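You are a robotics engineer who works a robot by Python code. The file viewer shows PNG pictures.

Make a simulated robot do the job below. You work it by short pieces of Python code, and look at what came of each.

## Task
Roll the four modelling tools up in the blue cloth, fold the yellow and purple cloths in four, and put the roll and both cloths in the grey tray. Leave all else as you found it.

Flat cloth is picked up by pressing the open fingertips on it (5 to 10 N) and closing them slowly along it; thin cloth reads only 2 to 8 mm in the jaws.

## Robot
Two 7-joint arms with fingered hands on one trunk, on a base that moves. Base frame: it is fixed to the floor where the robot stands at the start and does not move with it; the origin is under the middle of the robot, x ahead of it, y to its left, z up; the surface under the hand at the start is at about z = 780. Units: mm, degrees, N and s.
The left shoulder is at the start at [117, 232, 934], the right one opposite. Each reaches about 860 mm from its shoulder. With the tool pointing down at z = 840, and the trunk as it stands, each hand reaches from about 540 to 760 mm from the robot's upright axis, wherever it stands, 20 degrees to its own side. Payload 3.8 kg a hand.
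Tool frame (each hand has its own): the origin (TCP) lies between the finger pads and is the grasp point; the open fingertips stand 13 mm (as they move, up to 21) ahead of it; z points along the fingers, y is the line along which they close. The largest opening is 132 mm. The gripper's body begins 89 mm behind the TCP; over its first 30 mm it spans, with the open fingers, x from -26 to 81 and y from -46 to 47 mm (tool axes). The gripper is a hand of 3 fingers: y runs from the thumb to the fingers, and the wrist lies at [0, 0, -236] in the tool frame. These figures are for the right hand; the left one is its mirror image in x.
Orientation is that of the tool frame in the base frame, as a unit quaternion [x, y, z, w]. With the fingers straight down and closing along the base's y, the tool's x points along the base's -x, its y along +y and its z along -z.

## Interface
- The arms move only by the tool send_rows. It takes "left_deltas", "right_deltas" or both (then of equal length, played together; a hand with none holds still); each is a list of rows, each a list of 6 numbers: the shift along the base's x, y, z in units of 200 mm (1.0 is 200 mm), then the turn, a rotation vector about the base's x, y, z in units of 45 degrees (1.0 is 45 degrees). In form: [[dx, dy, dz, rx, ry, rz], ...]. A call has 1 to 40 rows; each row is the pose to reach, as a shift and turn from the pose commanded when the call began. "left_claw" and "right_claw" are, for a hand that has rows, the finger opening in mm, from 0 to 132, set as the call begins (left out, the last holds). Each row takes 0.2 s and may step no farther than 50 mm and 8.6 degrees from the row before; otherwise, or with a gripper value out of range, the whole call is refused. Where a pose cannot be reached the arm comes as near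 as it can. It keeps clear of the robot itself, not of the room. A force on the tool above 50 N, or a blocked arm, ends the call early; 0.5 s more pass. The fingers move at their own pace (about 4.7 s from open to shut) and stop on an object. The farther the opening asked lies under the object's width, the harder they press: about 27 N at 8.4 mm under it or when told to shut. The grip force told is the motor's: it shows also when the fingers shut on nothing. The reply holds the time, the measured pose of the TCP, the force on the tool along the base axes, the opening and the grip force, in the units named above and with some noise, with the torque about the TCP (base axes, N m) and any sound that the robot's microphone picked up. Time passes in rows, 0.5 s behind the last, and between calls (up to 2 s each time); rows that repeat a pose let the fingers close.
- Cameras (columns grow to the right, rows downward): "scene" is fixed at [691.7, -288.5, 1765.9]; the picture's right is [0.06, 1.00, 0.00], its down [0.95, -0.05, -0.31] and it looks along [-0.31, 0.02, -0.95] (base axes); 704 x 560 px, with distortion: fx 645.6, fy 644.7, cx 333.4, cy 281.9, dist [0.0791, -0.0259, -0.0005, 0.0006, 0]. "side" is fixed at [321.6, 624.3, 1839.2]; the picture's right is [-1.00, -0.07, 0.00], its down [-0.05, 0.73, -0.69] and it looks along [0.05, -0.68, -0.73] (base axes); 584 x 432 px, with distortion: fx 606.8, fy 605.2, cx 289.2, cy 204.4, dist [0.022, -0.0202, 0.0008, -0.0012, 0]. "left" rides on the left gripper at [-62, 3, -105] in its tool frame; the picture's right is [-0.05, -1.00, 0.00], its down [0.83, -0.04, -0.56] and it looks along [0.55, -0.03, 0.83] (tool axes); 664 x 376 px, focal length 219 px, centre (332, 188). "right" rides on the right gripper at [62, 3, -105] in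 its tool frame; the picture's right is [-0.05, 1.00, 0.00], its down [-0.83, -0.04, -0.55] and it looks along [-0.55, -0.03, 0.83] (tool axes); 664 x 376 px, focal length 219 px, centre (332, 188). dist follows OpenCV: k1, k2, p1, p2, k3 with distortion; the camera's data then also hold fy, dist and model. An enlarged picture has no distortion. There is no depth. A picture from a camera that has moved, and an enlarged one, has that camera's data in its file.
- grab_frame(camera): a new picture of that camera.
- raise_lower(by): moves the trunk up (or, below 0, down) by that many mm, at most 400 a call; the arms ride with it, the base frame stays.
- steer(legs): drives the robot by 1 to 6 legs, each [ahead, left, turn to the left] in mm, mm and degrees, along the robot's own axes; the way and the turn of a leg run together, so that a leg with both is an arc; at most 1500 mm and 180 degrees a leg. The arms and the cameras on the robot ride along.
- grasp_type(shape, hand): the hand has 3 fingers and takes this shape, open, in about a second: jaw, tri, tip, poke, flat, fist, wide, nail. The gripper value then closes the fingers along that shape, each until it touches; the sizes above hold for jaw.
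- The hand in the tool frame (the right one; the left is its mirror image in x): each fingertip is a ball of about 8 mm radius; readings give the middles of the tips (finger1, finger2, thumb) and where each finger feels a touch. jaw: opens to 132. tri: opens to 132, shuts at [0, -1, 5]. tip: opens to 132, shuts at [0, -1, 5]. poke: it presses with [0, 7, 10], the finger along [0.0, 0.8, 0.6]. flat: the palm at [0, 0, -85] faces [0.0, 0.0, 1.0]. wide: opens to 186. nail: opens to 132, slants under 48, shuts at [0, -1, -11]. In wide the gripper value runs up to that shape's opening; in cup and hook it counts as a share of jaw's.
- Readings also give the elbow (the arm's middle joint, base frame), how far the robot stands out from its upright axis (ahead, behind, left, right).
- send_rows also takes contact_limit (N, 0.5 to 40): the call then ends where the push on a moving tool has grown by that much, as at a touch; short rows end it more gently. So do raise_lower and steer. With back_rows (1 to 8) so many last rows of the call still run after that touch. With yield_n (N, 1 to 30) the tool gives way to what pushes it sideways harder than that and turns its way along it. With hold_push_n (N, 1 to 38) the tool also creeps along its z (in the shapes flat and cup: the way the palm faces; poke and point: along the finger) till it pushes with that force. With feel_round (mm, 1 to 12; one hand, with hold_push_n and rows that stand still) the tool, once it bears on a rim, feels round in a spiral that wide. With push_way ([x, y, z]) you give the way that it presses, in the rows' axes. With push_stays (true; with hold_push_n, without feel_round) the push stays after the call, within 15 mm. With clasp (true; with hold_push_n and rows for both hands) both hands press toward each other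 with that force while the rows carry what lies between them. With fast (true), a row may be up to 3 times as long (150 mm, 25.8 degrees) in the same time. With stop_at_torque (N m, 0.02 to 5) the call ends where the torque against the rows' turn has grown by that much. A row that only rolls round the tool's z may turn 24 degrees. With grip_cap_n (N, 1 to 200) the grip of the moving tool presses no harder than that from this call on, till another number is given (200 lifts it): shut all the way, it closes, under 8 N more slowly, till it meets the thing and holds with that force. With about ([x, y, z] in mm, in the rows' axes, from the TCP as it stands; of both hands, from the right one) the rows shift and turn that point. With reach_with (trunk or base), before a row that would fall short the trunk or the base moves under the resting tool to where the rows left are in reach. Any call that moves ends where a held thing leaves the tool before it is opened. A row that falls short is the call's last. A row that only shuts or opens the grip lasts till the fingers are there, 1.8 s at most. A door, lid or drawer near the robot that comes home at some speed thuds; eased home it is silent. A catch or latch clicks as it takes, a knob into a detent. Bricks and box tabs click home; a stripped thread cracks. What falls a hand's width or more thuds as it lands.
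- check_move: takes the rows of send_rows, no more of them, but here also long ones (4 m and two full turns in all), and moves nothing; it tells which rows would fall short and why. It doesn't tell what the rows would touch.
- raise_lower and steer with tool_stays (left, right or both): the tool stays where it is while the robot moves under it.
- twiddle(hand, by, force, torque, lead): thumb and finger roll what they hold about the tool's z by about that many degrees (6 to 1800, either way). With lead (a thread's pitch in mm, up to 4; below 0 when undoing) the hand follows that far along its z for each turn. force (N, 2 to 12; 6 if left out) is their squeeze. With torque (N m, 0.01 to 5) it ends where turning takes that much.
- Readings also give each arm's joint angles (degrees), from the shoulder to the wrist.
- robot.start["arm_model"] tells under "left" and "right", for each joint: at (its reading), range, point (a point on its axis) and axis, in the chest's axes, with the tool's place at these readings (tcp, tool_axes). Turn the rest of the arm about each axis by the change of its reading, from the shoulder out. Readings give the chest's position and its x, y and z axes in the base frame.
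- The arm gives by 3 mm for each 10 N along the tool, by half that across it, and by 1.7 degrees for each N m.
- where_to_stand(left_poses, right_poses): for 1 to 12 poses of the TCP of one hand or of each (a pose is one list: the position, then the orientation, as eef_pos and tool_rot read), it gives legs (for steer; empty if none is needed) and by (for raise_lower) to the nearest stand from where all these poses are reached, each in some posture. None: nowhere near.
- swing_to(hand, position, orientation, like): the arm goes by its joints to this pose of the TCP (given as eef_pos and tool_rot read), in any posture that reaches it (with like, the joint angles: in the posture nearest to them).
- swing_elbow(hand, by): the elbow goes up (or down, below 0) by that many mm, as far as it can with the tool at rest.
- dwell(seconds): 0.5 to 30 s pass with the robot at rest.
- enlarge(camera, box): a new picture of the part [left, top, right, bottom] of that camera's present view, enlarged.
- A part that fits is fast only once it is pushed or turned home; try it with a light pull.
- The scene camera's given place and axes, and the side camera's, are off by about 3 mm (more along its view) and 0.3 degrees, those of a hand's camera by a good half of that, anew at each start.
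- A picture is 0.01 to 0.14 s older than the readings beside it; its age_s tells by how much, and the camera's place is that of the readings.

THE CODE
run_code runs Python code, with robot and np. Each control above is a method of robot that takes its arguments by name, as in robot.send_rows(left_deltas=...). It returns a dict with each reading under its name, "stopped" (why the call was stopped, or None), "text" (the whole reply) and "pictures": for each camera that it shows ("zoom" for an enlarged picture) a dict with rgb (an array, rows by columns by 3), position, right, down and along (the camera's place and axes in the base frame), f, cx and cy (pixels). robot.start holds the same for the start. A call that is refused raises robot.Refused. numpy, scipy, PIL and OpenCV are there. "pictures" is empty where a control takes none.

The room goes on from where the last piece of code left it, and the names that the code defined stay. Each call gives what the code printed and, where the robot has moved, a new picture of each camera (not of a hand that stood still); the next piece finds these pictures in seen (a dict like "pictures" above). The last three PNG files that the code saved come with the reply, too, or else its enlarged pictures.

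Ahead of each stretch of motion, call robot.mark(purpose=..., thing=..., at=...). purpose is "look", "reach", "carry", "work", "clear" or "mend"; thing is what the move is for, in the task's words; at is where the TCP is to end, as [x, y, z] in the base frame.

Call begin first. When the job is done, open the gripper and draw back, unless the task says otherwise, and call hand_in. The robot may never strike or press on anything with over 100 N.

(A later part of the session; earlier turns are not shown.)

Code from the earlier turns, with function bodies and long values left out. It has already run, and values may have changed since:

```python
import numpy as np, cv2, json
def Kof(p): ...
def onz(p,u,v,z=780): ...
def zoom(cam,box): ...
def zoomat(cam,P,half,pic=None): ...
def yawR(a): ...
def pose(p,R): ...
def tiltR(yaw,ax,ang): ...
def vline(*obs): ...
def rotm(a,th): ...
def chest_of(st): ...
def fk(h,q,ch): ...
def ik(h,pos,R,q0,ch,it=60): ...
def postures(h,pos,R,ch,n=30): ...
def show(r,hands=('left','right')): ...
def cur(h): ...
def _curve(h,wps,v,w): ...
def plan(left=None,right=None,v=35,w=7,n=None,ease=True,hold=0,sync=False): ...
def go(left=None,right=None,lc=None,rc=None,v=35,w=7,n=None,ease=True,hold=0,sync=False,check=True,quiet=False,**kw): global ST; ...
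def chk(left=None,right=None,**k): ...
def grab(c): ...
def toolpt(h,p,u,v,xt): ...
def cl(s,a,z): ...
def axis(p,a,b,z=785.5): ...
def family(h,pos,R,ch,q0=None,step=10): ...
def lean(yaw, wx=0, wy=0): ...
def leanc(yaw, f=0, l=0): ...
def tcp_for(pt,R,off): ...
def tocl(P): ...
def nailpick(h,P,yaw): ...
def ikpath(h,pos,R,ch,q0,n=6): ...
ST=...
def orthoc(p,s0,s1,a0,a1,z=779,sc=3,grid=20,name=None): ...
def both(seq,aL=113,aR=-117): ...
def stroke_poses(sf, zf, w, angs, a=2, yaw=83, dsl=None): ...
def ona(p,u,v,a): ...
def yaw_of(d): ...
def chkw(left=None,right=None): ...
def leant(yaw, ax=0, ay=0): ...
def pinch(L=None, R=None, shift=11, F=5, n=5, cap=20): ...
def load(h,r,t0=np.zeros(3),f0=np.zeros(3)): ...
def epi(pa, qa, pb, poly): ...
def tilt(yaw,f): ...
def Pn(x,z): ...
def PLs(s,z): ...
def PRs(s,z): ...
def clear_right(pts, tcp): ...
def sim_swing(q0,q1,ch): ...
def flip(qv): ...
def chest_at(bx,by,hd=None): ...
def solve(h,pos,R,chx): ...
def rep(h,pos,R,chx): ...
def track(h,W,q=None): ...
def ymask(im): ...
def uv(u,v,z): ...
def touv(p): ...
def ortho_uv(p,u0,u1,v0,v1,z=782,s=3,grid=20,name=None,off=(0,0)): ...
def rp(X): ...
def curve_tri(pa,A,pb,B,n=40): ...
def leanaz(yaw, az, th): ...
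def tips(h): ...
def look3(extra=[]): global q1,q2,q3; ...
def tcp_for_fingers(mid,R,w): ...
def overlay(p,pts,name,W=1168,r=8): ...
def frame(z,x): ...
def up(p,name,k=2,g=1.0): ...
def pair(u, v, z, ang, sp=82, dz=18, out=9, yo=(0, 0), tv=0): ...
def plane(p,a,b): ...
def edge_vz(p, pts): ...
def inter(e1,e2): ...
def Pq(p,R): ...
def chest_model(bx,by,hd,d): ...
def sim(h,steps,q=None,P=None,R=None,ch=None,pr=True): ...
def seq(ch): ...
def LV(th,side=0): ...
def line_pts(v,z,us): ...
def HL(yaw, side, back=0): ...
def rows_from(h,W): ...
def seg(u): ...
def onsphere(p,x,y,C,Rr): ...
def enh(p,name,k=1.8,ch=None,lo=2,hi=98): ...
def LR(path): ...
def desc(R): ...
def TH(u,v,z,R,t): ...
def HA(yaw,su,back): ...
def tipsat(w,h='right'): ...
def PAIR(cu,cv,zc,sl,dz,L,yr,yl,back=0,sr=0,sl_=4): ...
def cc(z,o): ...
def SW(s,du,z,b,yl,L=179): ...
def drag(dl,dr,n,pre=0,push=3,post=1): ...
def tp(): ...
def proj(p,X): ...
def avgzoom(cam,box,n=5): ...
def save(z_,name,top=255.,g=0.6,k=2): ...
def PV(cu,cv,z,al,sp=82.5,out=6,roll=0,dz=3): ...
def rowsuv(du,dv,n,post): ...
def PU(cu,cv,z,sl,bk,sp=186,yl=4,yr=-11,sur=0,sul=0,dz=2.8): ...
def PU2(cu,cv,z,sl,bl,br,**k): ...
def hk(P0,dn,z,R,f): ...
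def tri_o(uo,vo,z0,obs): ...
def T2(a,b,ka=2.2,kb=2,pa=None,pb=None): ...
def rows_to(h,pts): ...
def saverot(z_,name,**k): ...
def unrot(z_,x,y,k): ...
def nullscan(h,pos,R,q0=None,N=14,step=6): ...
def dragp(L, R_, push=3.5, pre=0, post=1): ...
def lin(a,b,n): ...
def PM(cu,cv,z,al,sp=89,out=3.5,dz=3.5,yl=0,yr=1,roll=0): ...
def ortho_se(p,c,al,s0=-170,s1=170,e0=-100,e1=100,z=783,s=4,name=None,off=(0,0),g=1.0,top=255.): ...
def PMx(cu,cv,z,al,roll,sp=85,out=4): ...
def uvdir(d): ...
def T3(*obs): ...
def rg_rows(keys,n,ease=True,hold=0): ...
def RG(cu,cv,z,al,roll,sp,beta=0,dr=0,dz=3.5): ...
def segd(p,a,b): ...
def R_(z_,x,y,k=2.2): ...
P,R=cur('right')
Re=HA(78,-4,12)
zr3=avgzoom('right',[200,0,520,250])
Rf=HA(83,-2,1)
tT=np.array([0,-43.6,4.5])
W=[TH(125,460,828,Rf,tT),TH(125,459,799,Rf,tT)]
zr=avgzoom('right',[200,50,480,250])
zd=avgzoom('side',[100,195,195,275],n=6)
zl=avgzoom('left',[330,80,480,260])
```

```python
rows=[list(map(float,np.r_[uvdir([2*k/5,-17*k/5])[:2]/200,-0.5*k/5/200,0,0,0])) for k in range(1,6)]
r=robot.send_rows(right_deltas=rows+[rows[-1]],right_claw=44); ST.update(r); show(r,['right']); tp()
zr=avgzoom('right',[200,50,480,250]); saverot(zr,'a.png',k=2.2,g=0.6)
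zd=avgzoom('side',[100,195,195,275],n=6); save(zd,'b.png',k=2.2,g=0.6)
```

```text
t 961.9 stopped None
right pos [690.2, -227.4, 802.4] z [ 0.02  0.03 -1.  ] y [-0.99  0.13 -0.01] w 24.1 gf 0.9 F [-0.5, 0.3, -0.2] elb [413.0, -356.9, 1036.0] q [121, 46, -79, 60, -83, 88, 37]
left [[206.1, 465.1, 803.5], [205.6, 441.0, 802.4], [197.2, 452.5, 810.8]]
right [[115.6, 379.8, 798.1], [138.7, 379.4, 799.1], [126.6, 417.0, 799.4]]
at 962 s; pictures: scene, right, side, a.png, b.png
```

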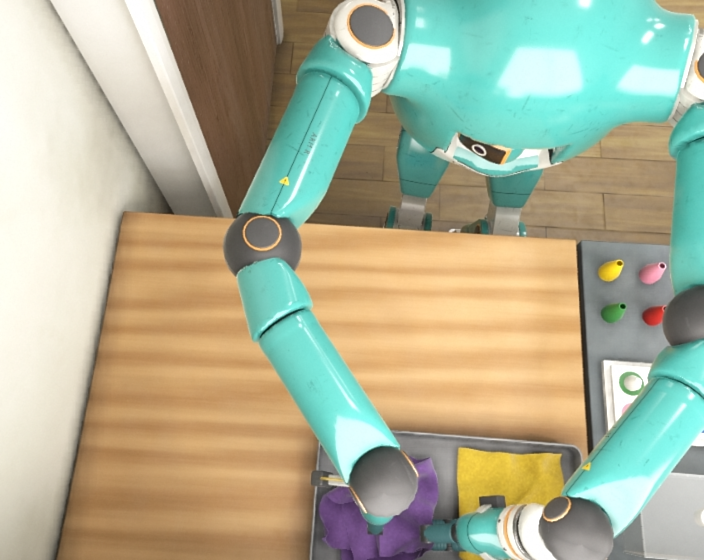

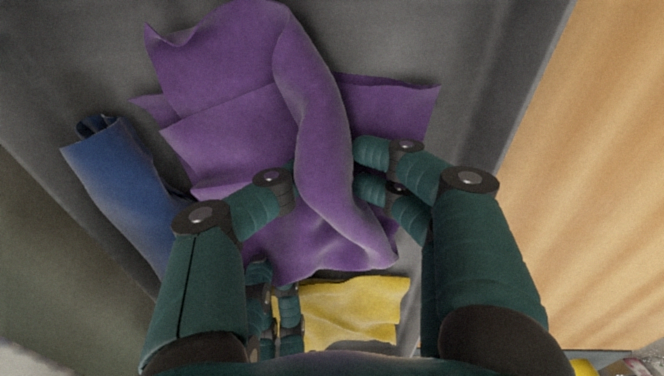

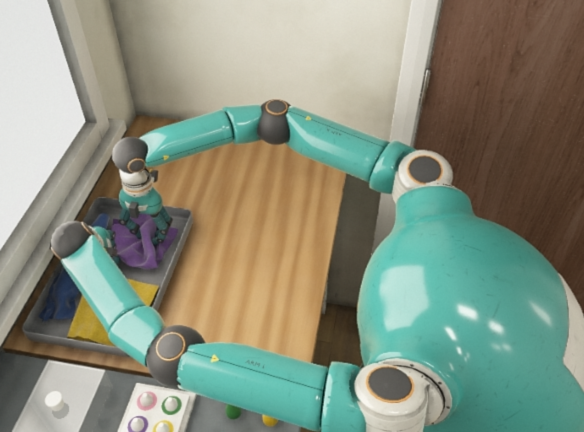

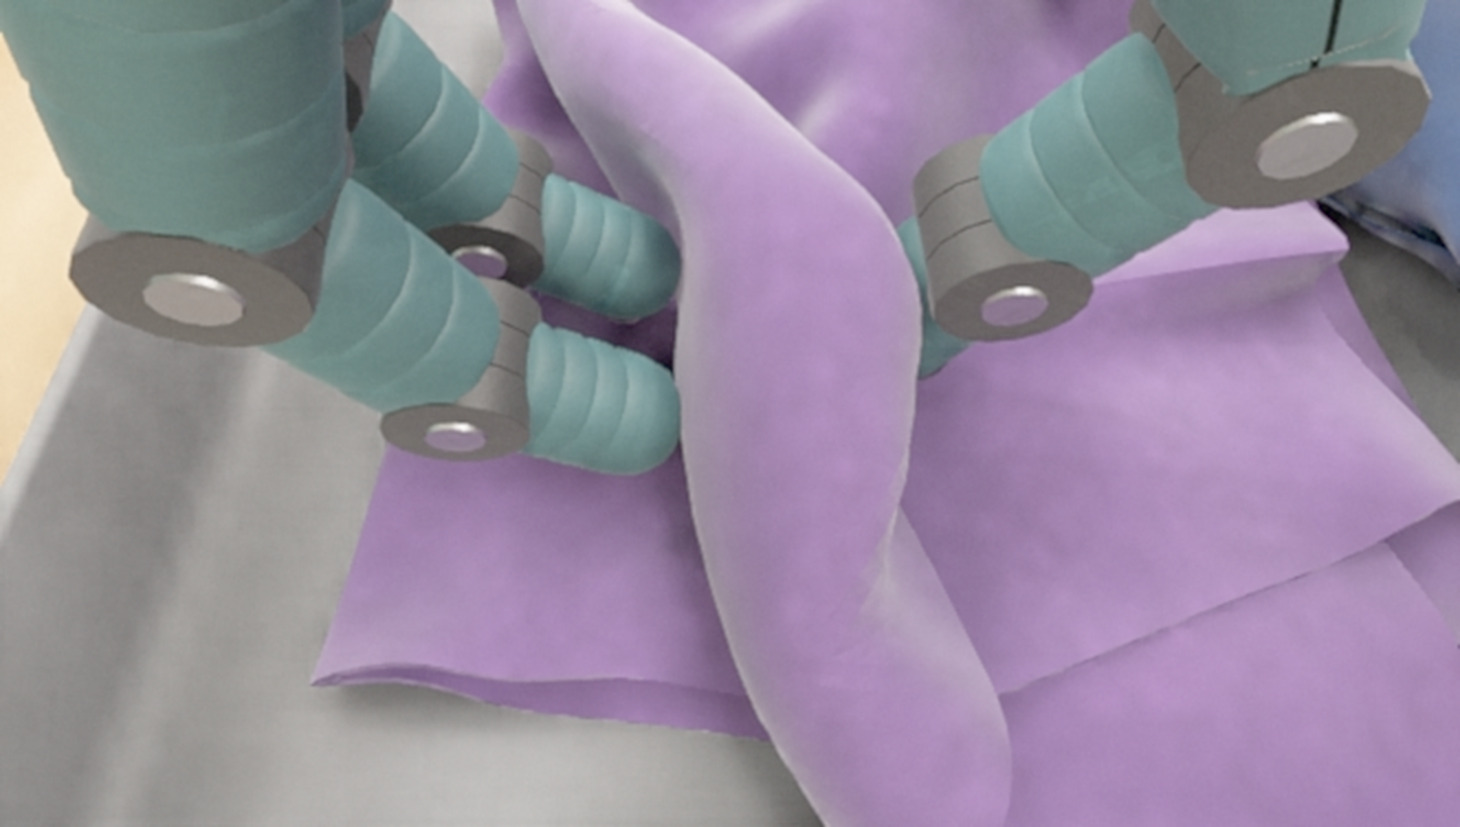

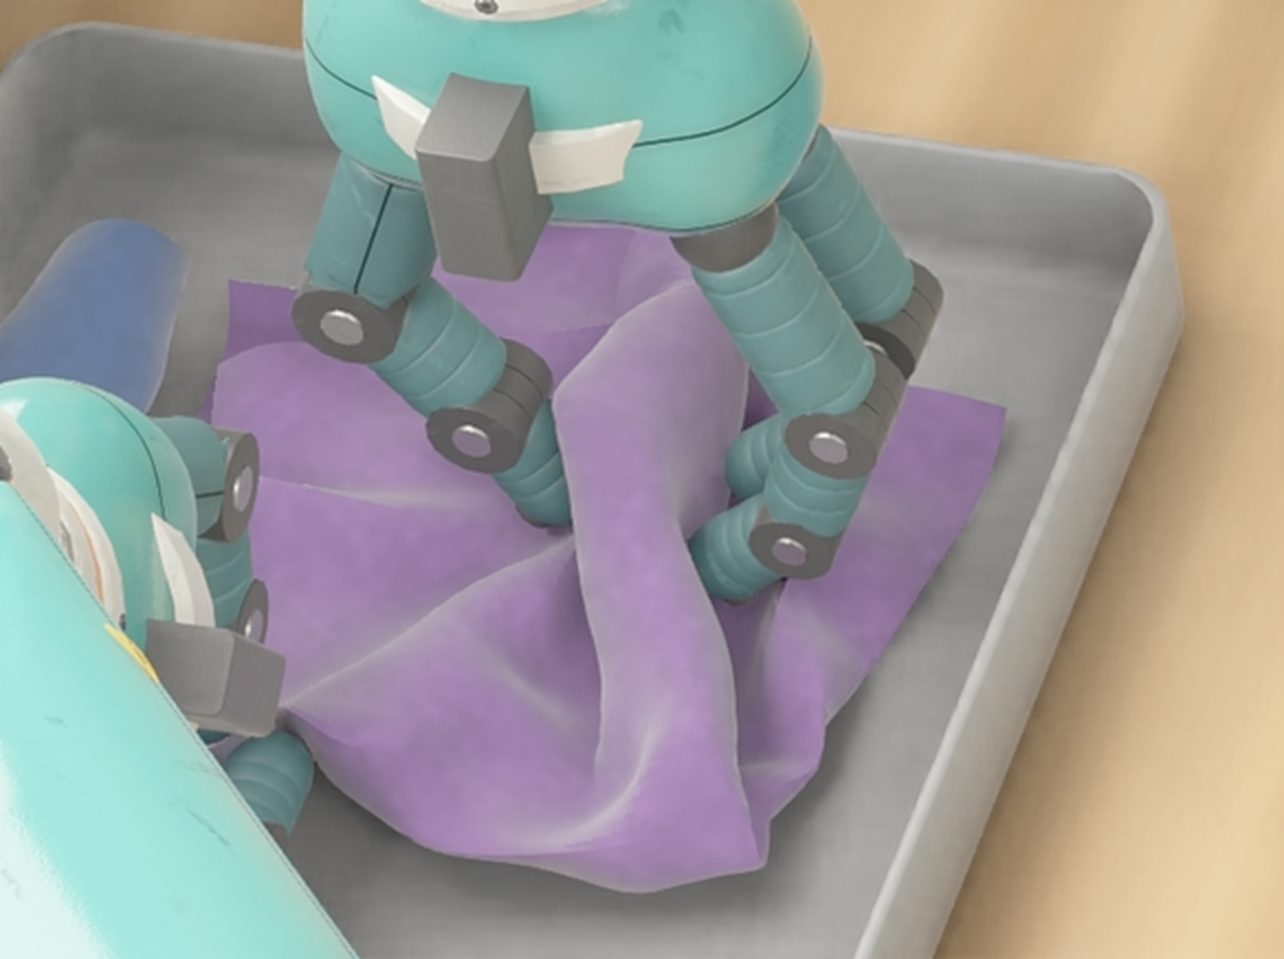

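```python
print(r['text'])
zl=avgzoom('left',[330,110,470,260]); save(zl,'a.png',k=2.2,g=0.6)
zr=avgzoom('right',[230,0,400,200]); saverot(zr,'b.png',k=2.2,g=0.6)
zs=avgzoom('scene',[310,440,450,560]); save(zs,'c.png',k=1.8,g=0.8)
```

```text
t: 961.9
left_eef_pos: [753.2, -158.0, 810.2]
left_tool_rot: [0.038, 0.961, -0.272, 0.03]
left_wrist_force: [-0.6, -0.1, -0.8]
left_torque: [-0.06, -0.1, 0.03]
left_gripper_width: 0.0
left_grasp_force: 19.9
left_shape: jaw
left_fingertips: [[-12.3, 5.8, 5.5], [11.8, 6.3, 4.2], [0.3, -5.4, 2.6]]
left_joint angles: [116.9, 28.3, -64.2, 40.8, -79.8, 69.3, -49.7]
left_elbow: [524.0, 167.0, 995.0]
right_eef_pos: [690.2, -227.4, 802.4]
right_tool_rot: [-0.661, 0.75, 0.007, 0.018]
right_wrist_force: [-0.5, 0.3, -0.2]
right_torque: [-0.06, -0.1, -0.01]
right_gripper_width: 24.1
right_grasp_force: 0.9
right_shape: jaw
right_fingertips: [[11.2, 18.7, 3.6], [-12.0, 19.2, 3.5], [0.0, -18.5, 3.2]]
right_joint angles: [120.7, 46.4, -78.7, 60.2, -83.4, 88.2, 36.8]
right_elbow: [413.0, -356.9, 1036.0]
right joints allow a turn about the tool's z of: [130.0, -200.0]
trunk travel left (down, up): [-303.0, 178.0]
robot x, y, heading: [63.6, 30.0, -11.0]
stands out: [780.0, 290.0, 310.0, 380.0]
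chest position: [118.0, 19.0, 1005.7]
chest axes: [[0.8304, -0.1592, -0.5339], [0.1883, 0.9821, 0.0], [0.5243, -0.1005, 0.8456]]
stops so far: 2
at 962 s; pictures: a.png, b.png, c.png
```

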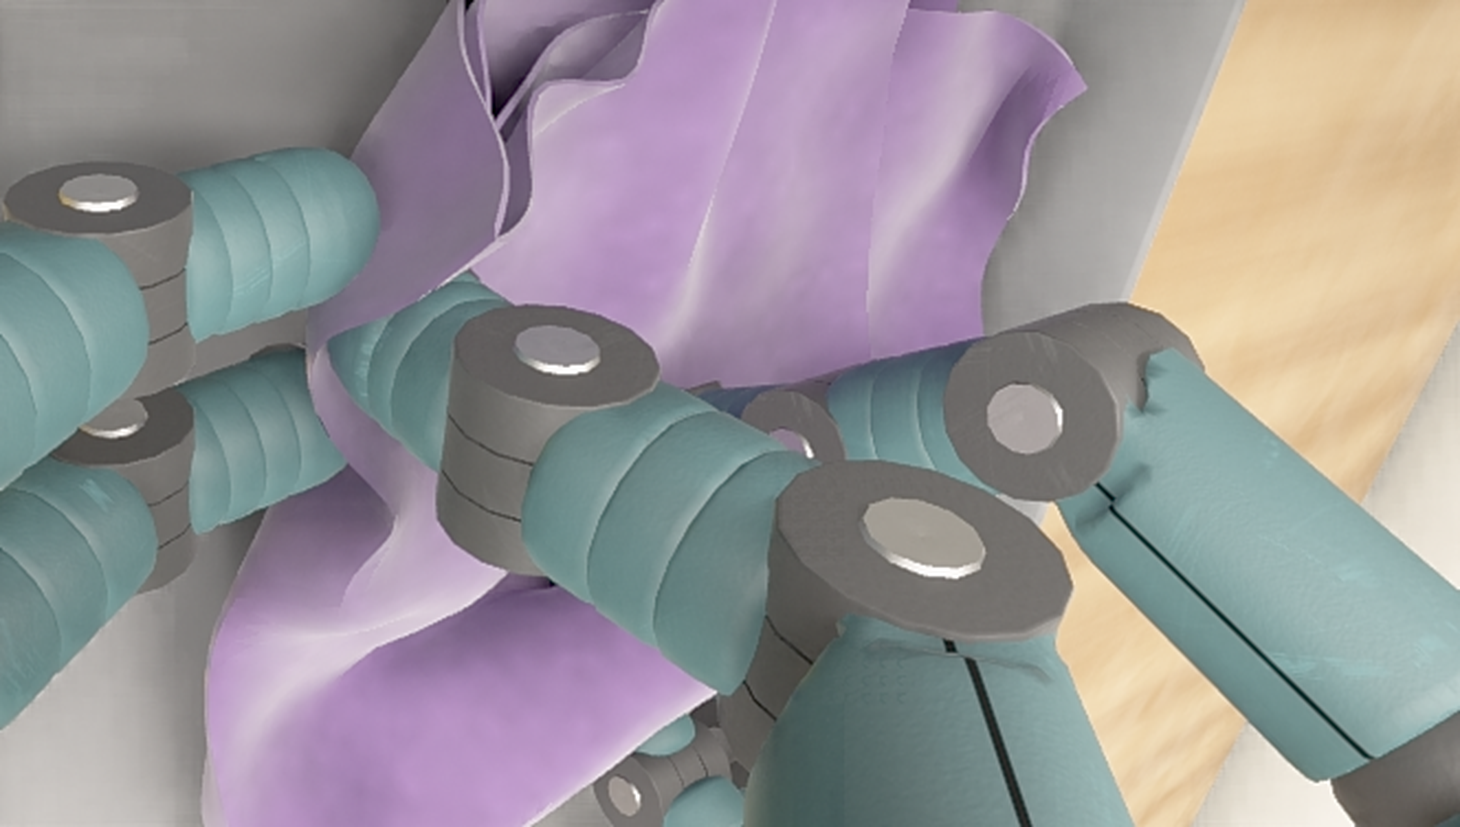

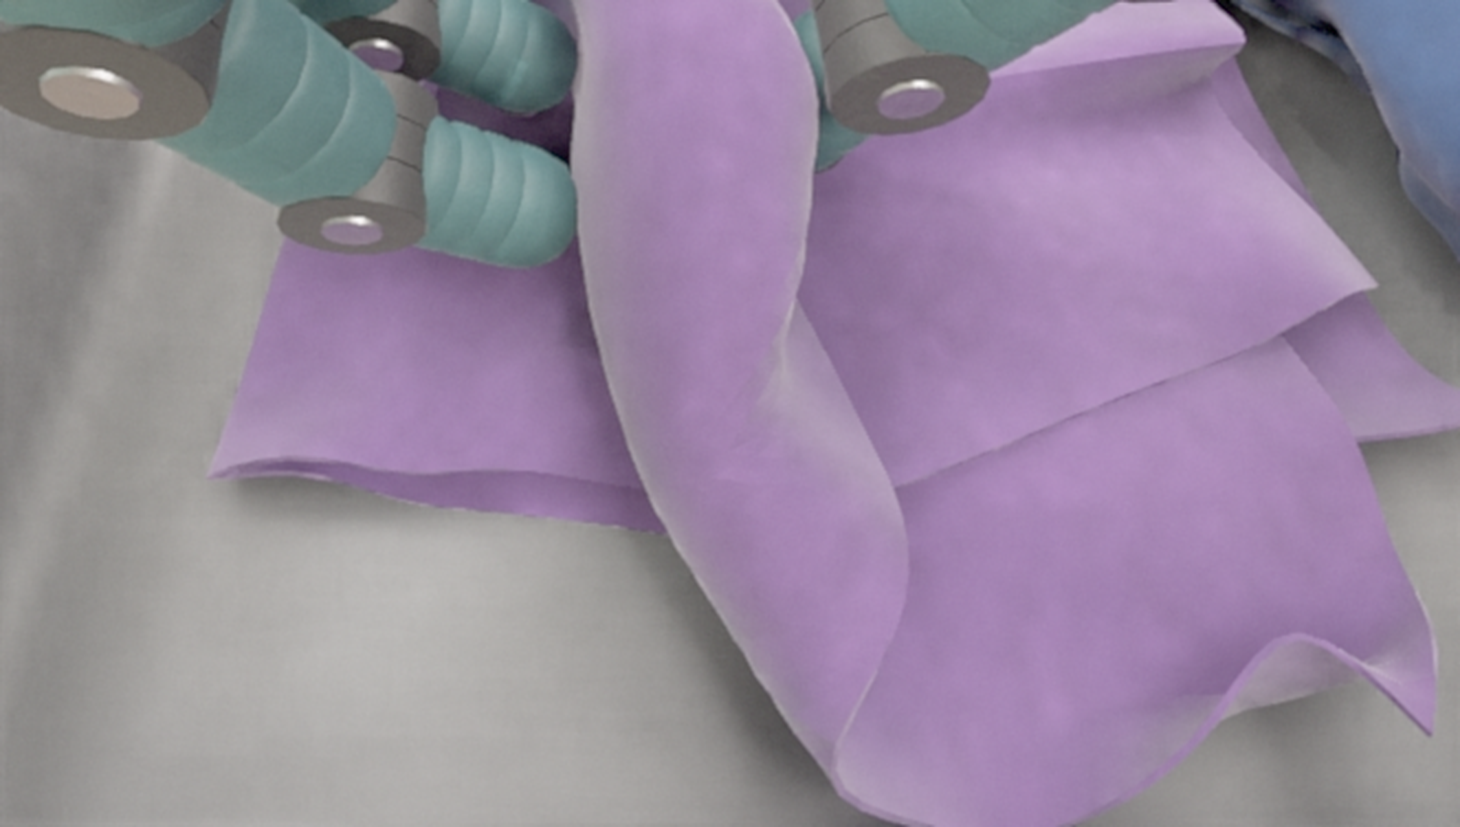

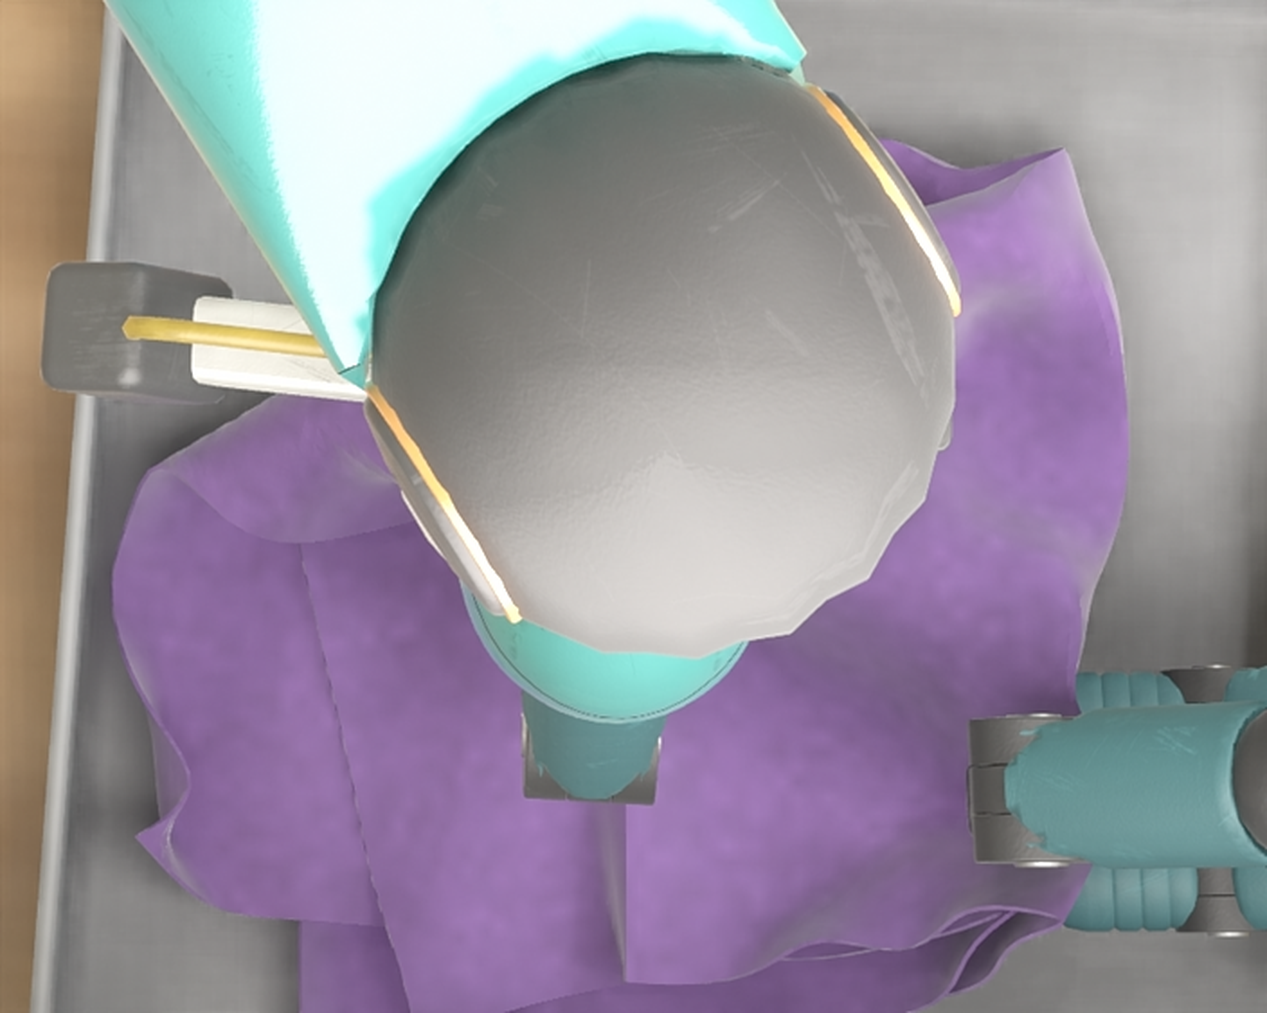

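```python
zr=avgzoom('right',[270,130,430,290],n=8); saverot(zr,'a.png',k=2.2,g=0.6)
zd=avgzoom('side',[125,215,185,275],n=6); save(zd,'b.png',k=2.2,g=0.6)
```

```text
at 962 s; pictures: a.png, b.png
```

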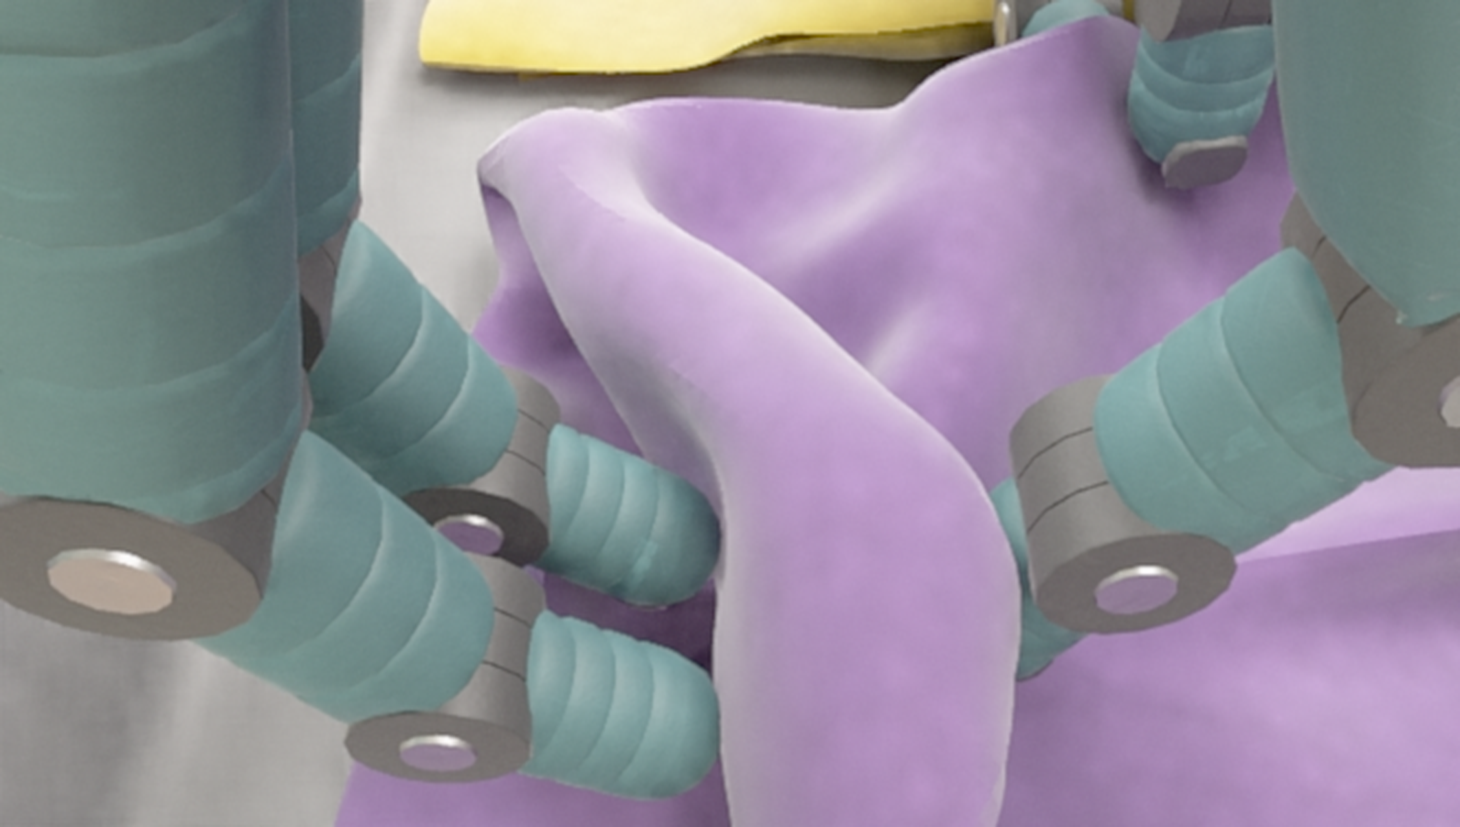

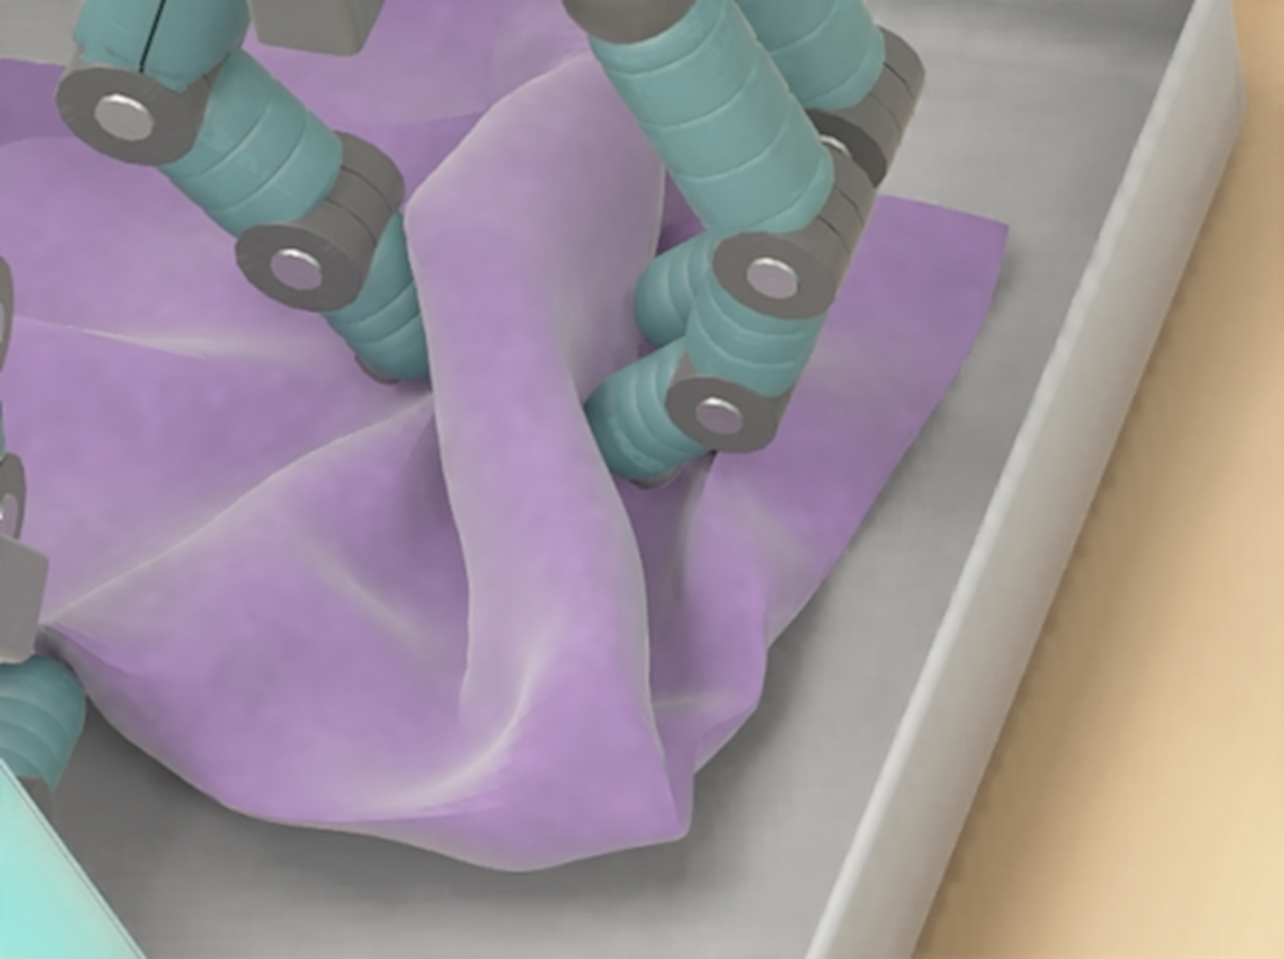

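```python
def rows_of(h,poses):
    P,R=cur(h); return [list(map(float,np.r_[(p-P)/200,np.degrees((Rr*R.inv()).as_rotvec())/45])) for p,Rr in poses]
poses=[]
for k in range(1,12):
    w=min(80,20+5.6*k); ln=1-19*(k/11)**0.75
    poses.append(TH(126.5-3*k/11,417-7*k/11,799.5+3*k/11,HA(83,-2,ln),np.array([0,-w/2-8.6,4.3])))
tT=np.array([0,-48.6,4.5])
for k in range(1,8):
    poses.append(TH(123.5-8*k/7,410-27*k/7,802.5+6*k/7,HA(83,-2,-18-2*k/7),tT))
rows=rows_of('right',poses); t=robot.check_move(right_deltas=rows)['text']; print(t[:300])
if 'every row is in reach' in t:
    robot.mark(purpose='mend',thing='purple cloth',at=[float(x) for x in poses[-1][0]])
    r=robot.send_rows(right_deltas=rows,right_claw=80); ST.update(r); show(r,['right']); tp()
    zr=avgzoom('right',[130,20,450,260]); saverot(zr,'a.png',k=2.2,g=0.6)
    zd=avgzoom('side',[105,200,200,280],n=6); save(zd,'b.png',k=2.2,g=0.6)
```

```text
every row is in reach
right fingertips at the last pose, as now bent (base frame): [[609.0, -241.0, 831.0], [612.0, -217.0, 832.0], [646.0, -233.0, 820.0]]
t 965.9 stopped None
right pos [629.3, -231.5, 829.1] z [-0.33  0.07 -0.94] y [-0.94  0.11  0.33] w 79.6 gf 0.1 F [-0.7, 0.3, -0.4] elb [420.9, -336.0, 1038.1] q [122, 43, -78, 49, -74, 108, 32]
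left [[205.9, 465.1, 803.5], [205.5, 441.0, 802.4], [197.1, 452.4, 810.8]]
right [[102.6, 292.7, 839.6], [126.7, 291.8, 840.7], [116.1, 383.3, 808.4]]
at 966 s; pictures: scene, right, side, a.png, b.png
```

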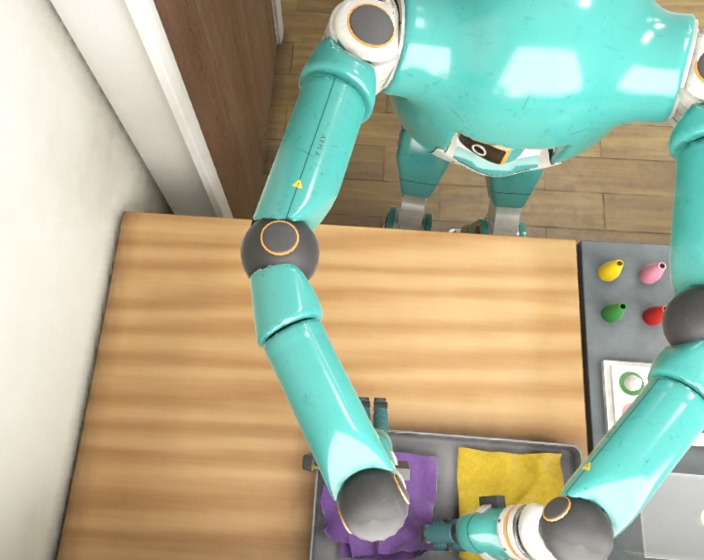

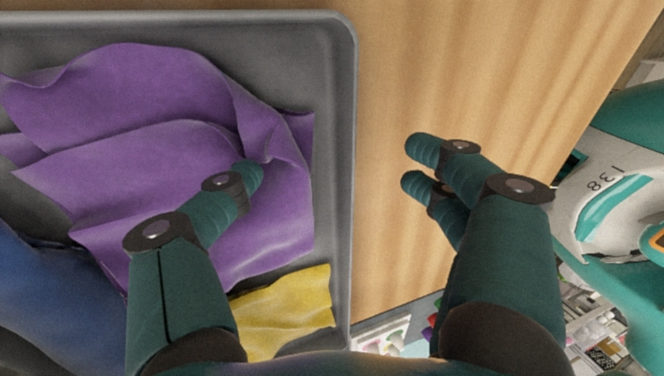

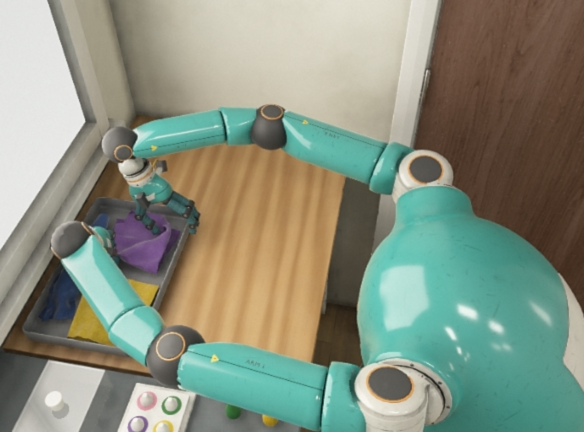

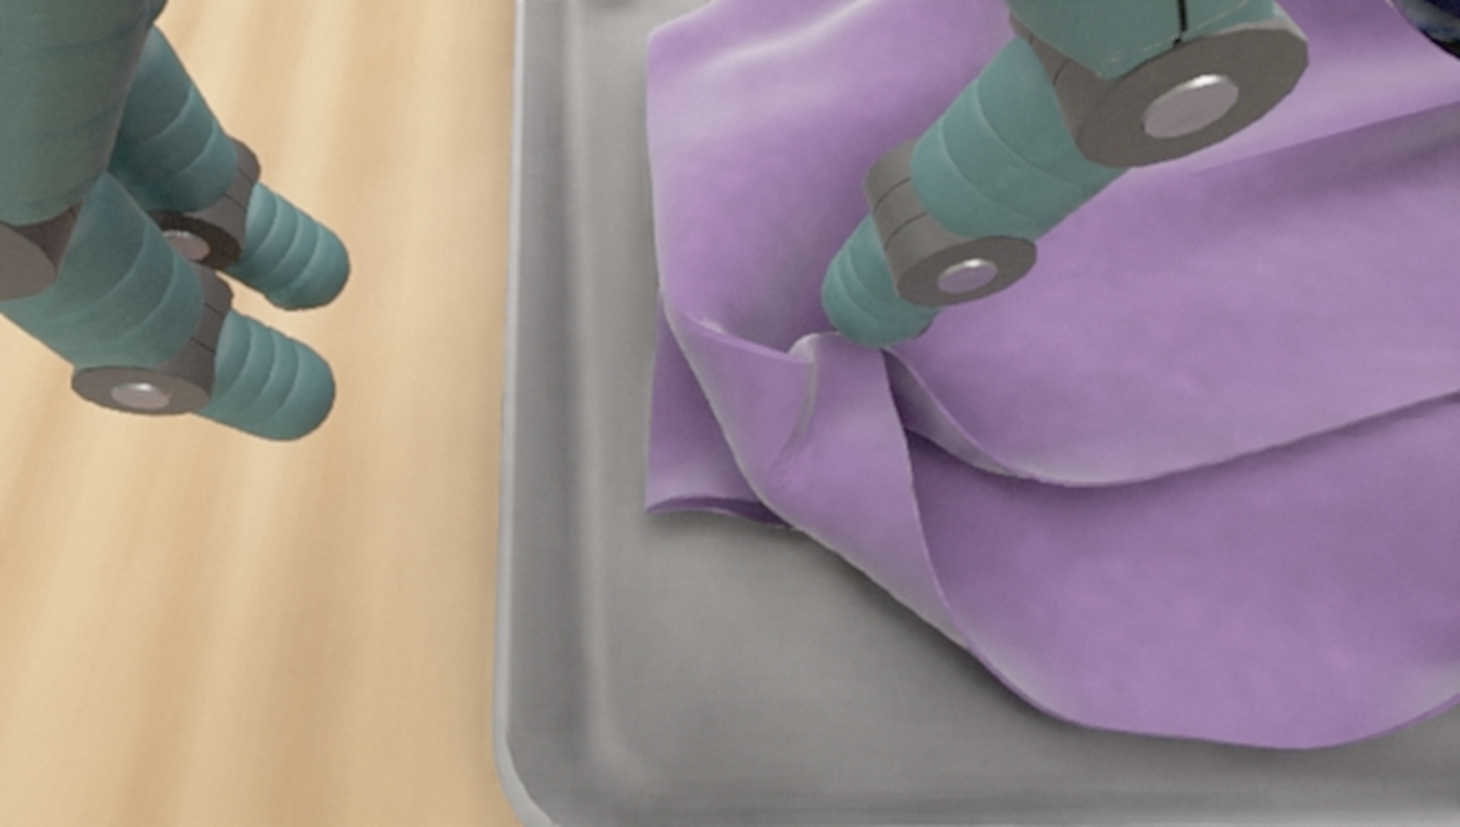

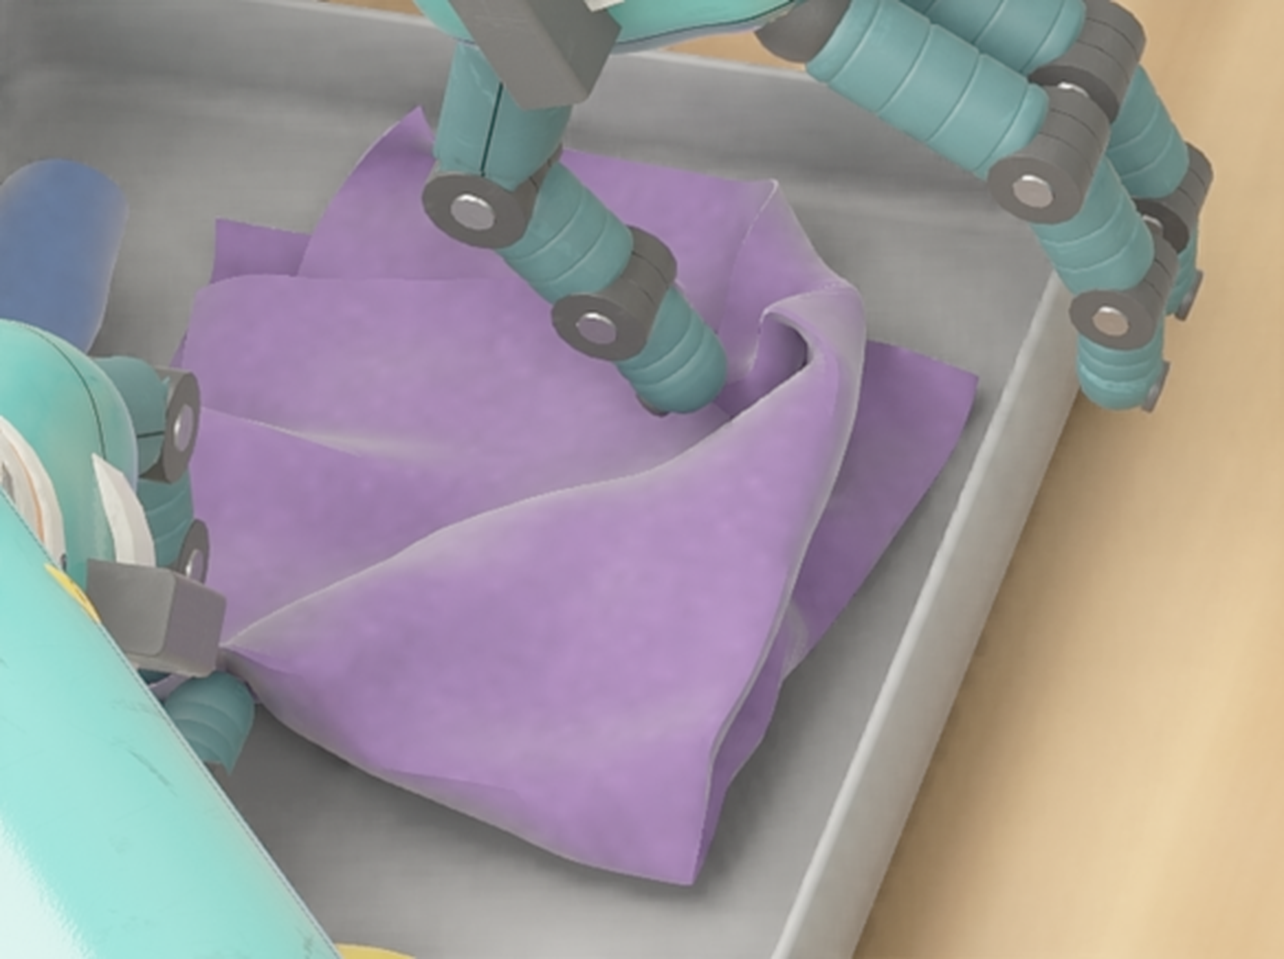

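```python
for n,a,b in [('tip a',(885,350),(757,368)),('tip b',(885,350),(765,315)),('lip',(835,335),(765,315)),('kink',(795,355),(812,350)),('top',(770,490),(850,288)),('T bend',(960,640),(773,183)),('foldL',(646,511),(978,378)),('crease corner',(650,35),(693,884))]:
    print(n,T3(R_(zr,*a),(zd,*b,2.2)))
zr3=avgzoom('right',[0,0,400,300]); ortho_se(zr3,(140,420),0,s0=-110,s1=110,e0=-110,e1=110,z=790,s=4.5,name='a.png',g=0.6);
```

```text
tip a ([104.0, 379.0, 806.0], [2.6, 2.6])
tip b ([100.0, 378.0, 816.0], [2.9, 2.9])
lip ([103.0, 374.0, 820.0], [0.4, 0.4])
kink ([104.0, 367.0, 812.0], [1.4, 1.4])
top ([85.0, 362.0, 811.0], [2.2, 2.2])
T bend ([63.0, 383.0, 812.0], [3.4, 3.4])
foldL ([89.0, 338.0, 795.0], [1.7, 1.7])
crease corner ([213.0, 351.0, 795.0], [1.7, 1.7])
at 966 s; pictures: a.png
```

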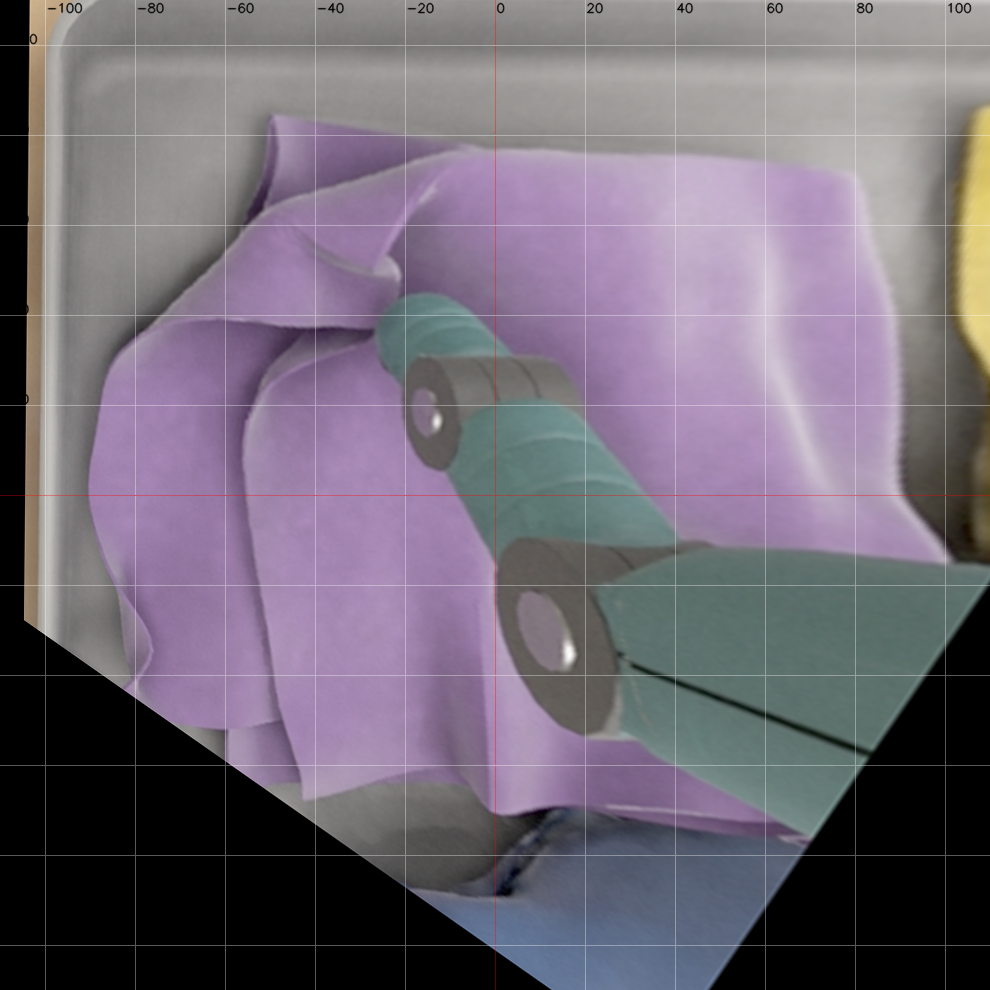

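```python
Rg=HA(83,-2,-20)
W=[TH(118,376,801,Rg,tT),TH(101,366,800,Rg,tT),TH(86,353,799.5,Rg,tT)]
r=go(right=W,v=5,w=8,contact_limit=5); tp()
zr=avgzoom('right',[130,40,450,280]); saverot(zr,'a.png',k=2.2,g=0.6)
zd=avgzoom('side',[105,200,200,280],n=6); save(zd,'b.png',k=2.2,g=0.6)
```

```text
t 968.7 stopped None
right pos [596.0, -257.1, 820.3] z [-0.34  0.08 -0.94] y [-0.93  0.1   0.34] w 79.6 gf 0.1 F [-0.8, 0.3, -0.3] elb [397.0, -386.0, 1038.1] q [120, 52, -79, 64, -70, 105, 36]
  >> ["right joints allow a turn about the tool's z of: [140.0, -210.0]", 'stops so far: 2']
left [[206.0, 465.2, 803.4], [205.5, 441.1, 802.3], [197.1, 452.5, 810.7]]
right [[73.1, 262.9, 831.2], [97.1, 262.0, 832.5], [86.8, 353.2, 799.1]]
at 969 s; pictures: scene, right, side, a.png, b.png
```

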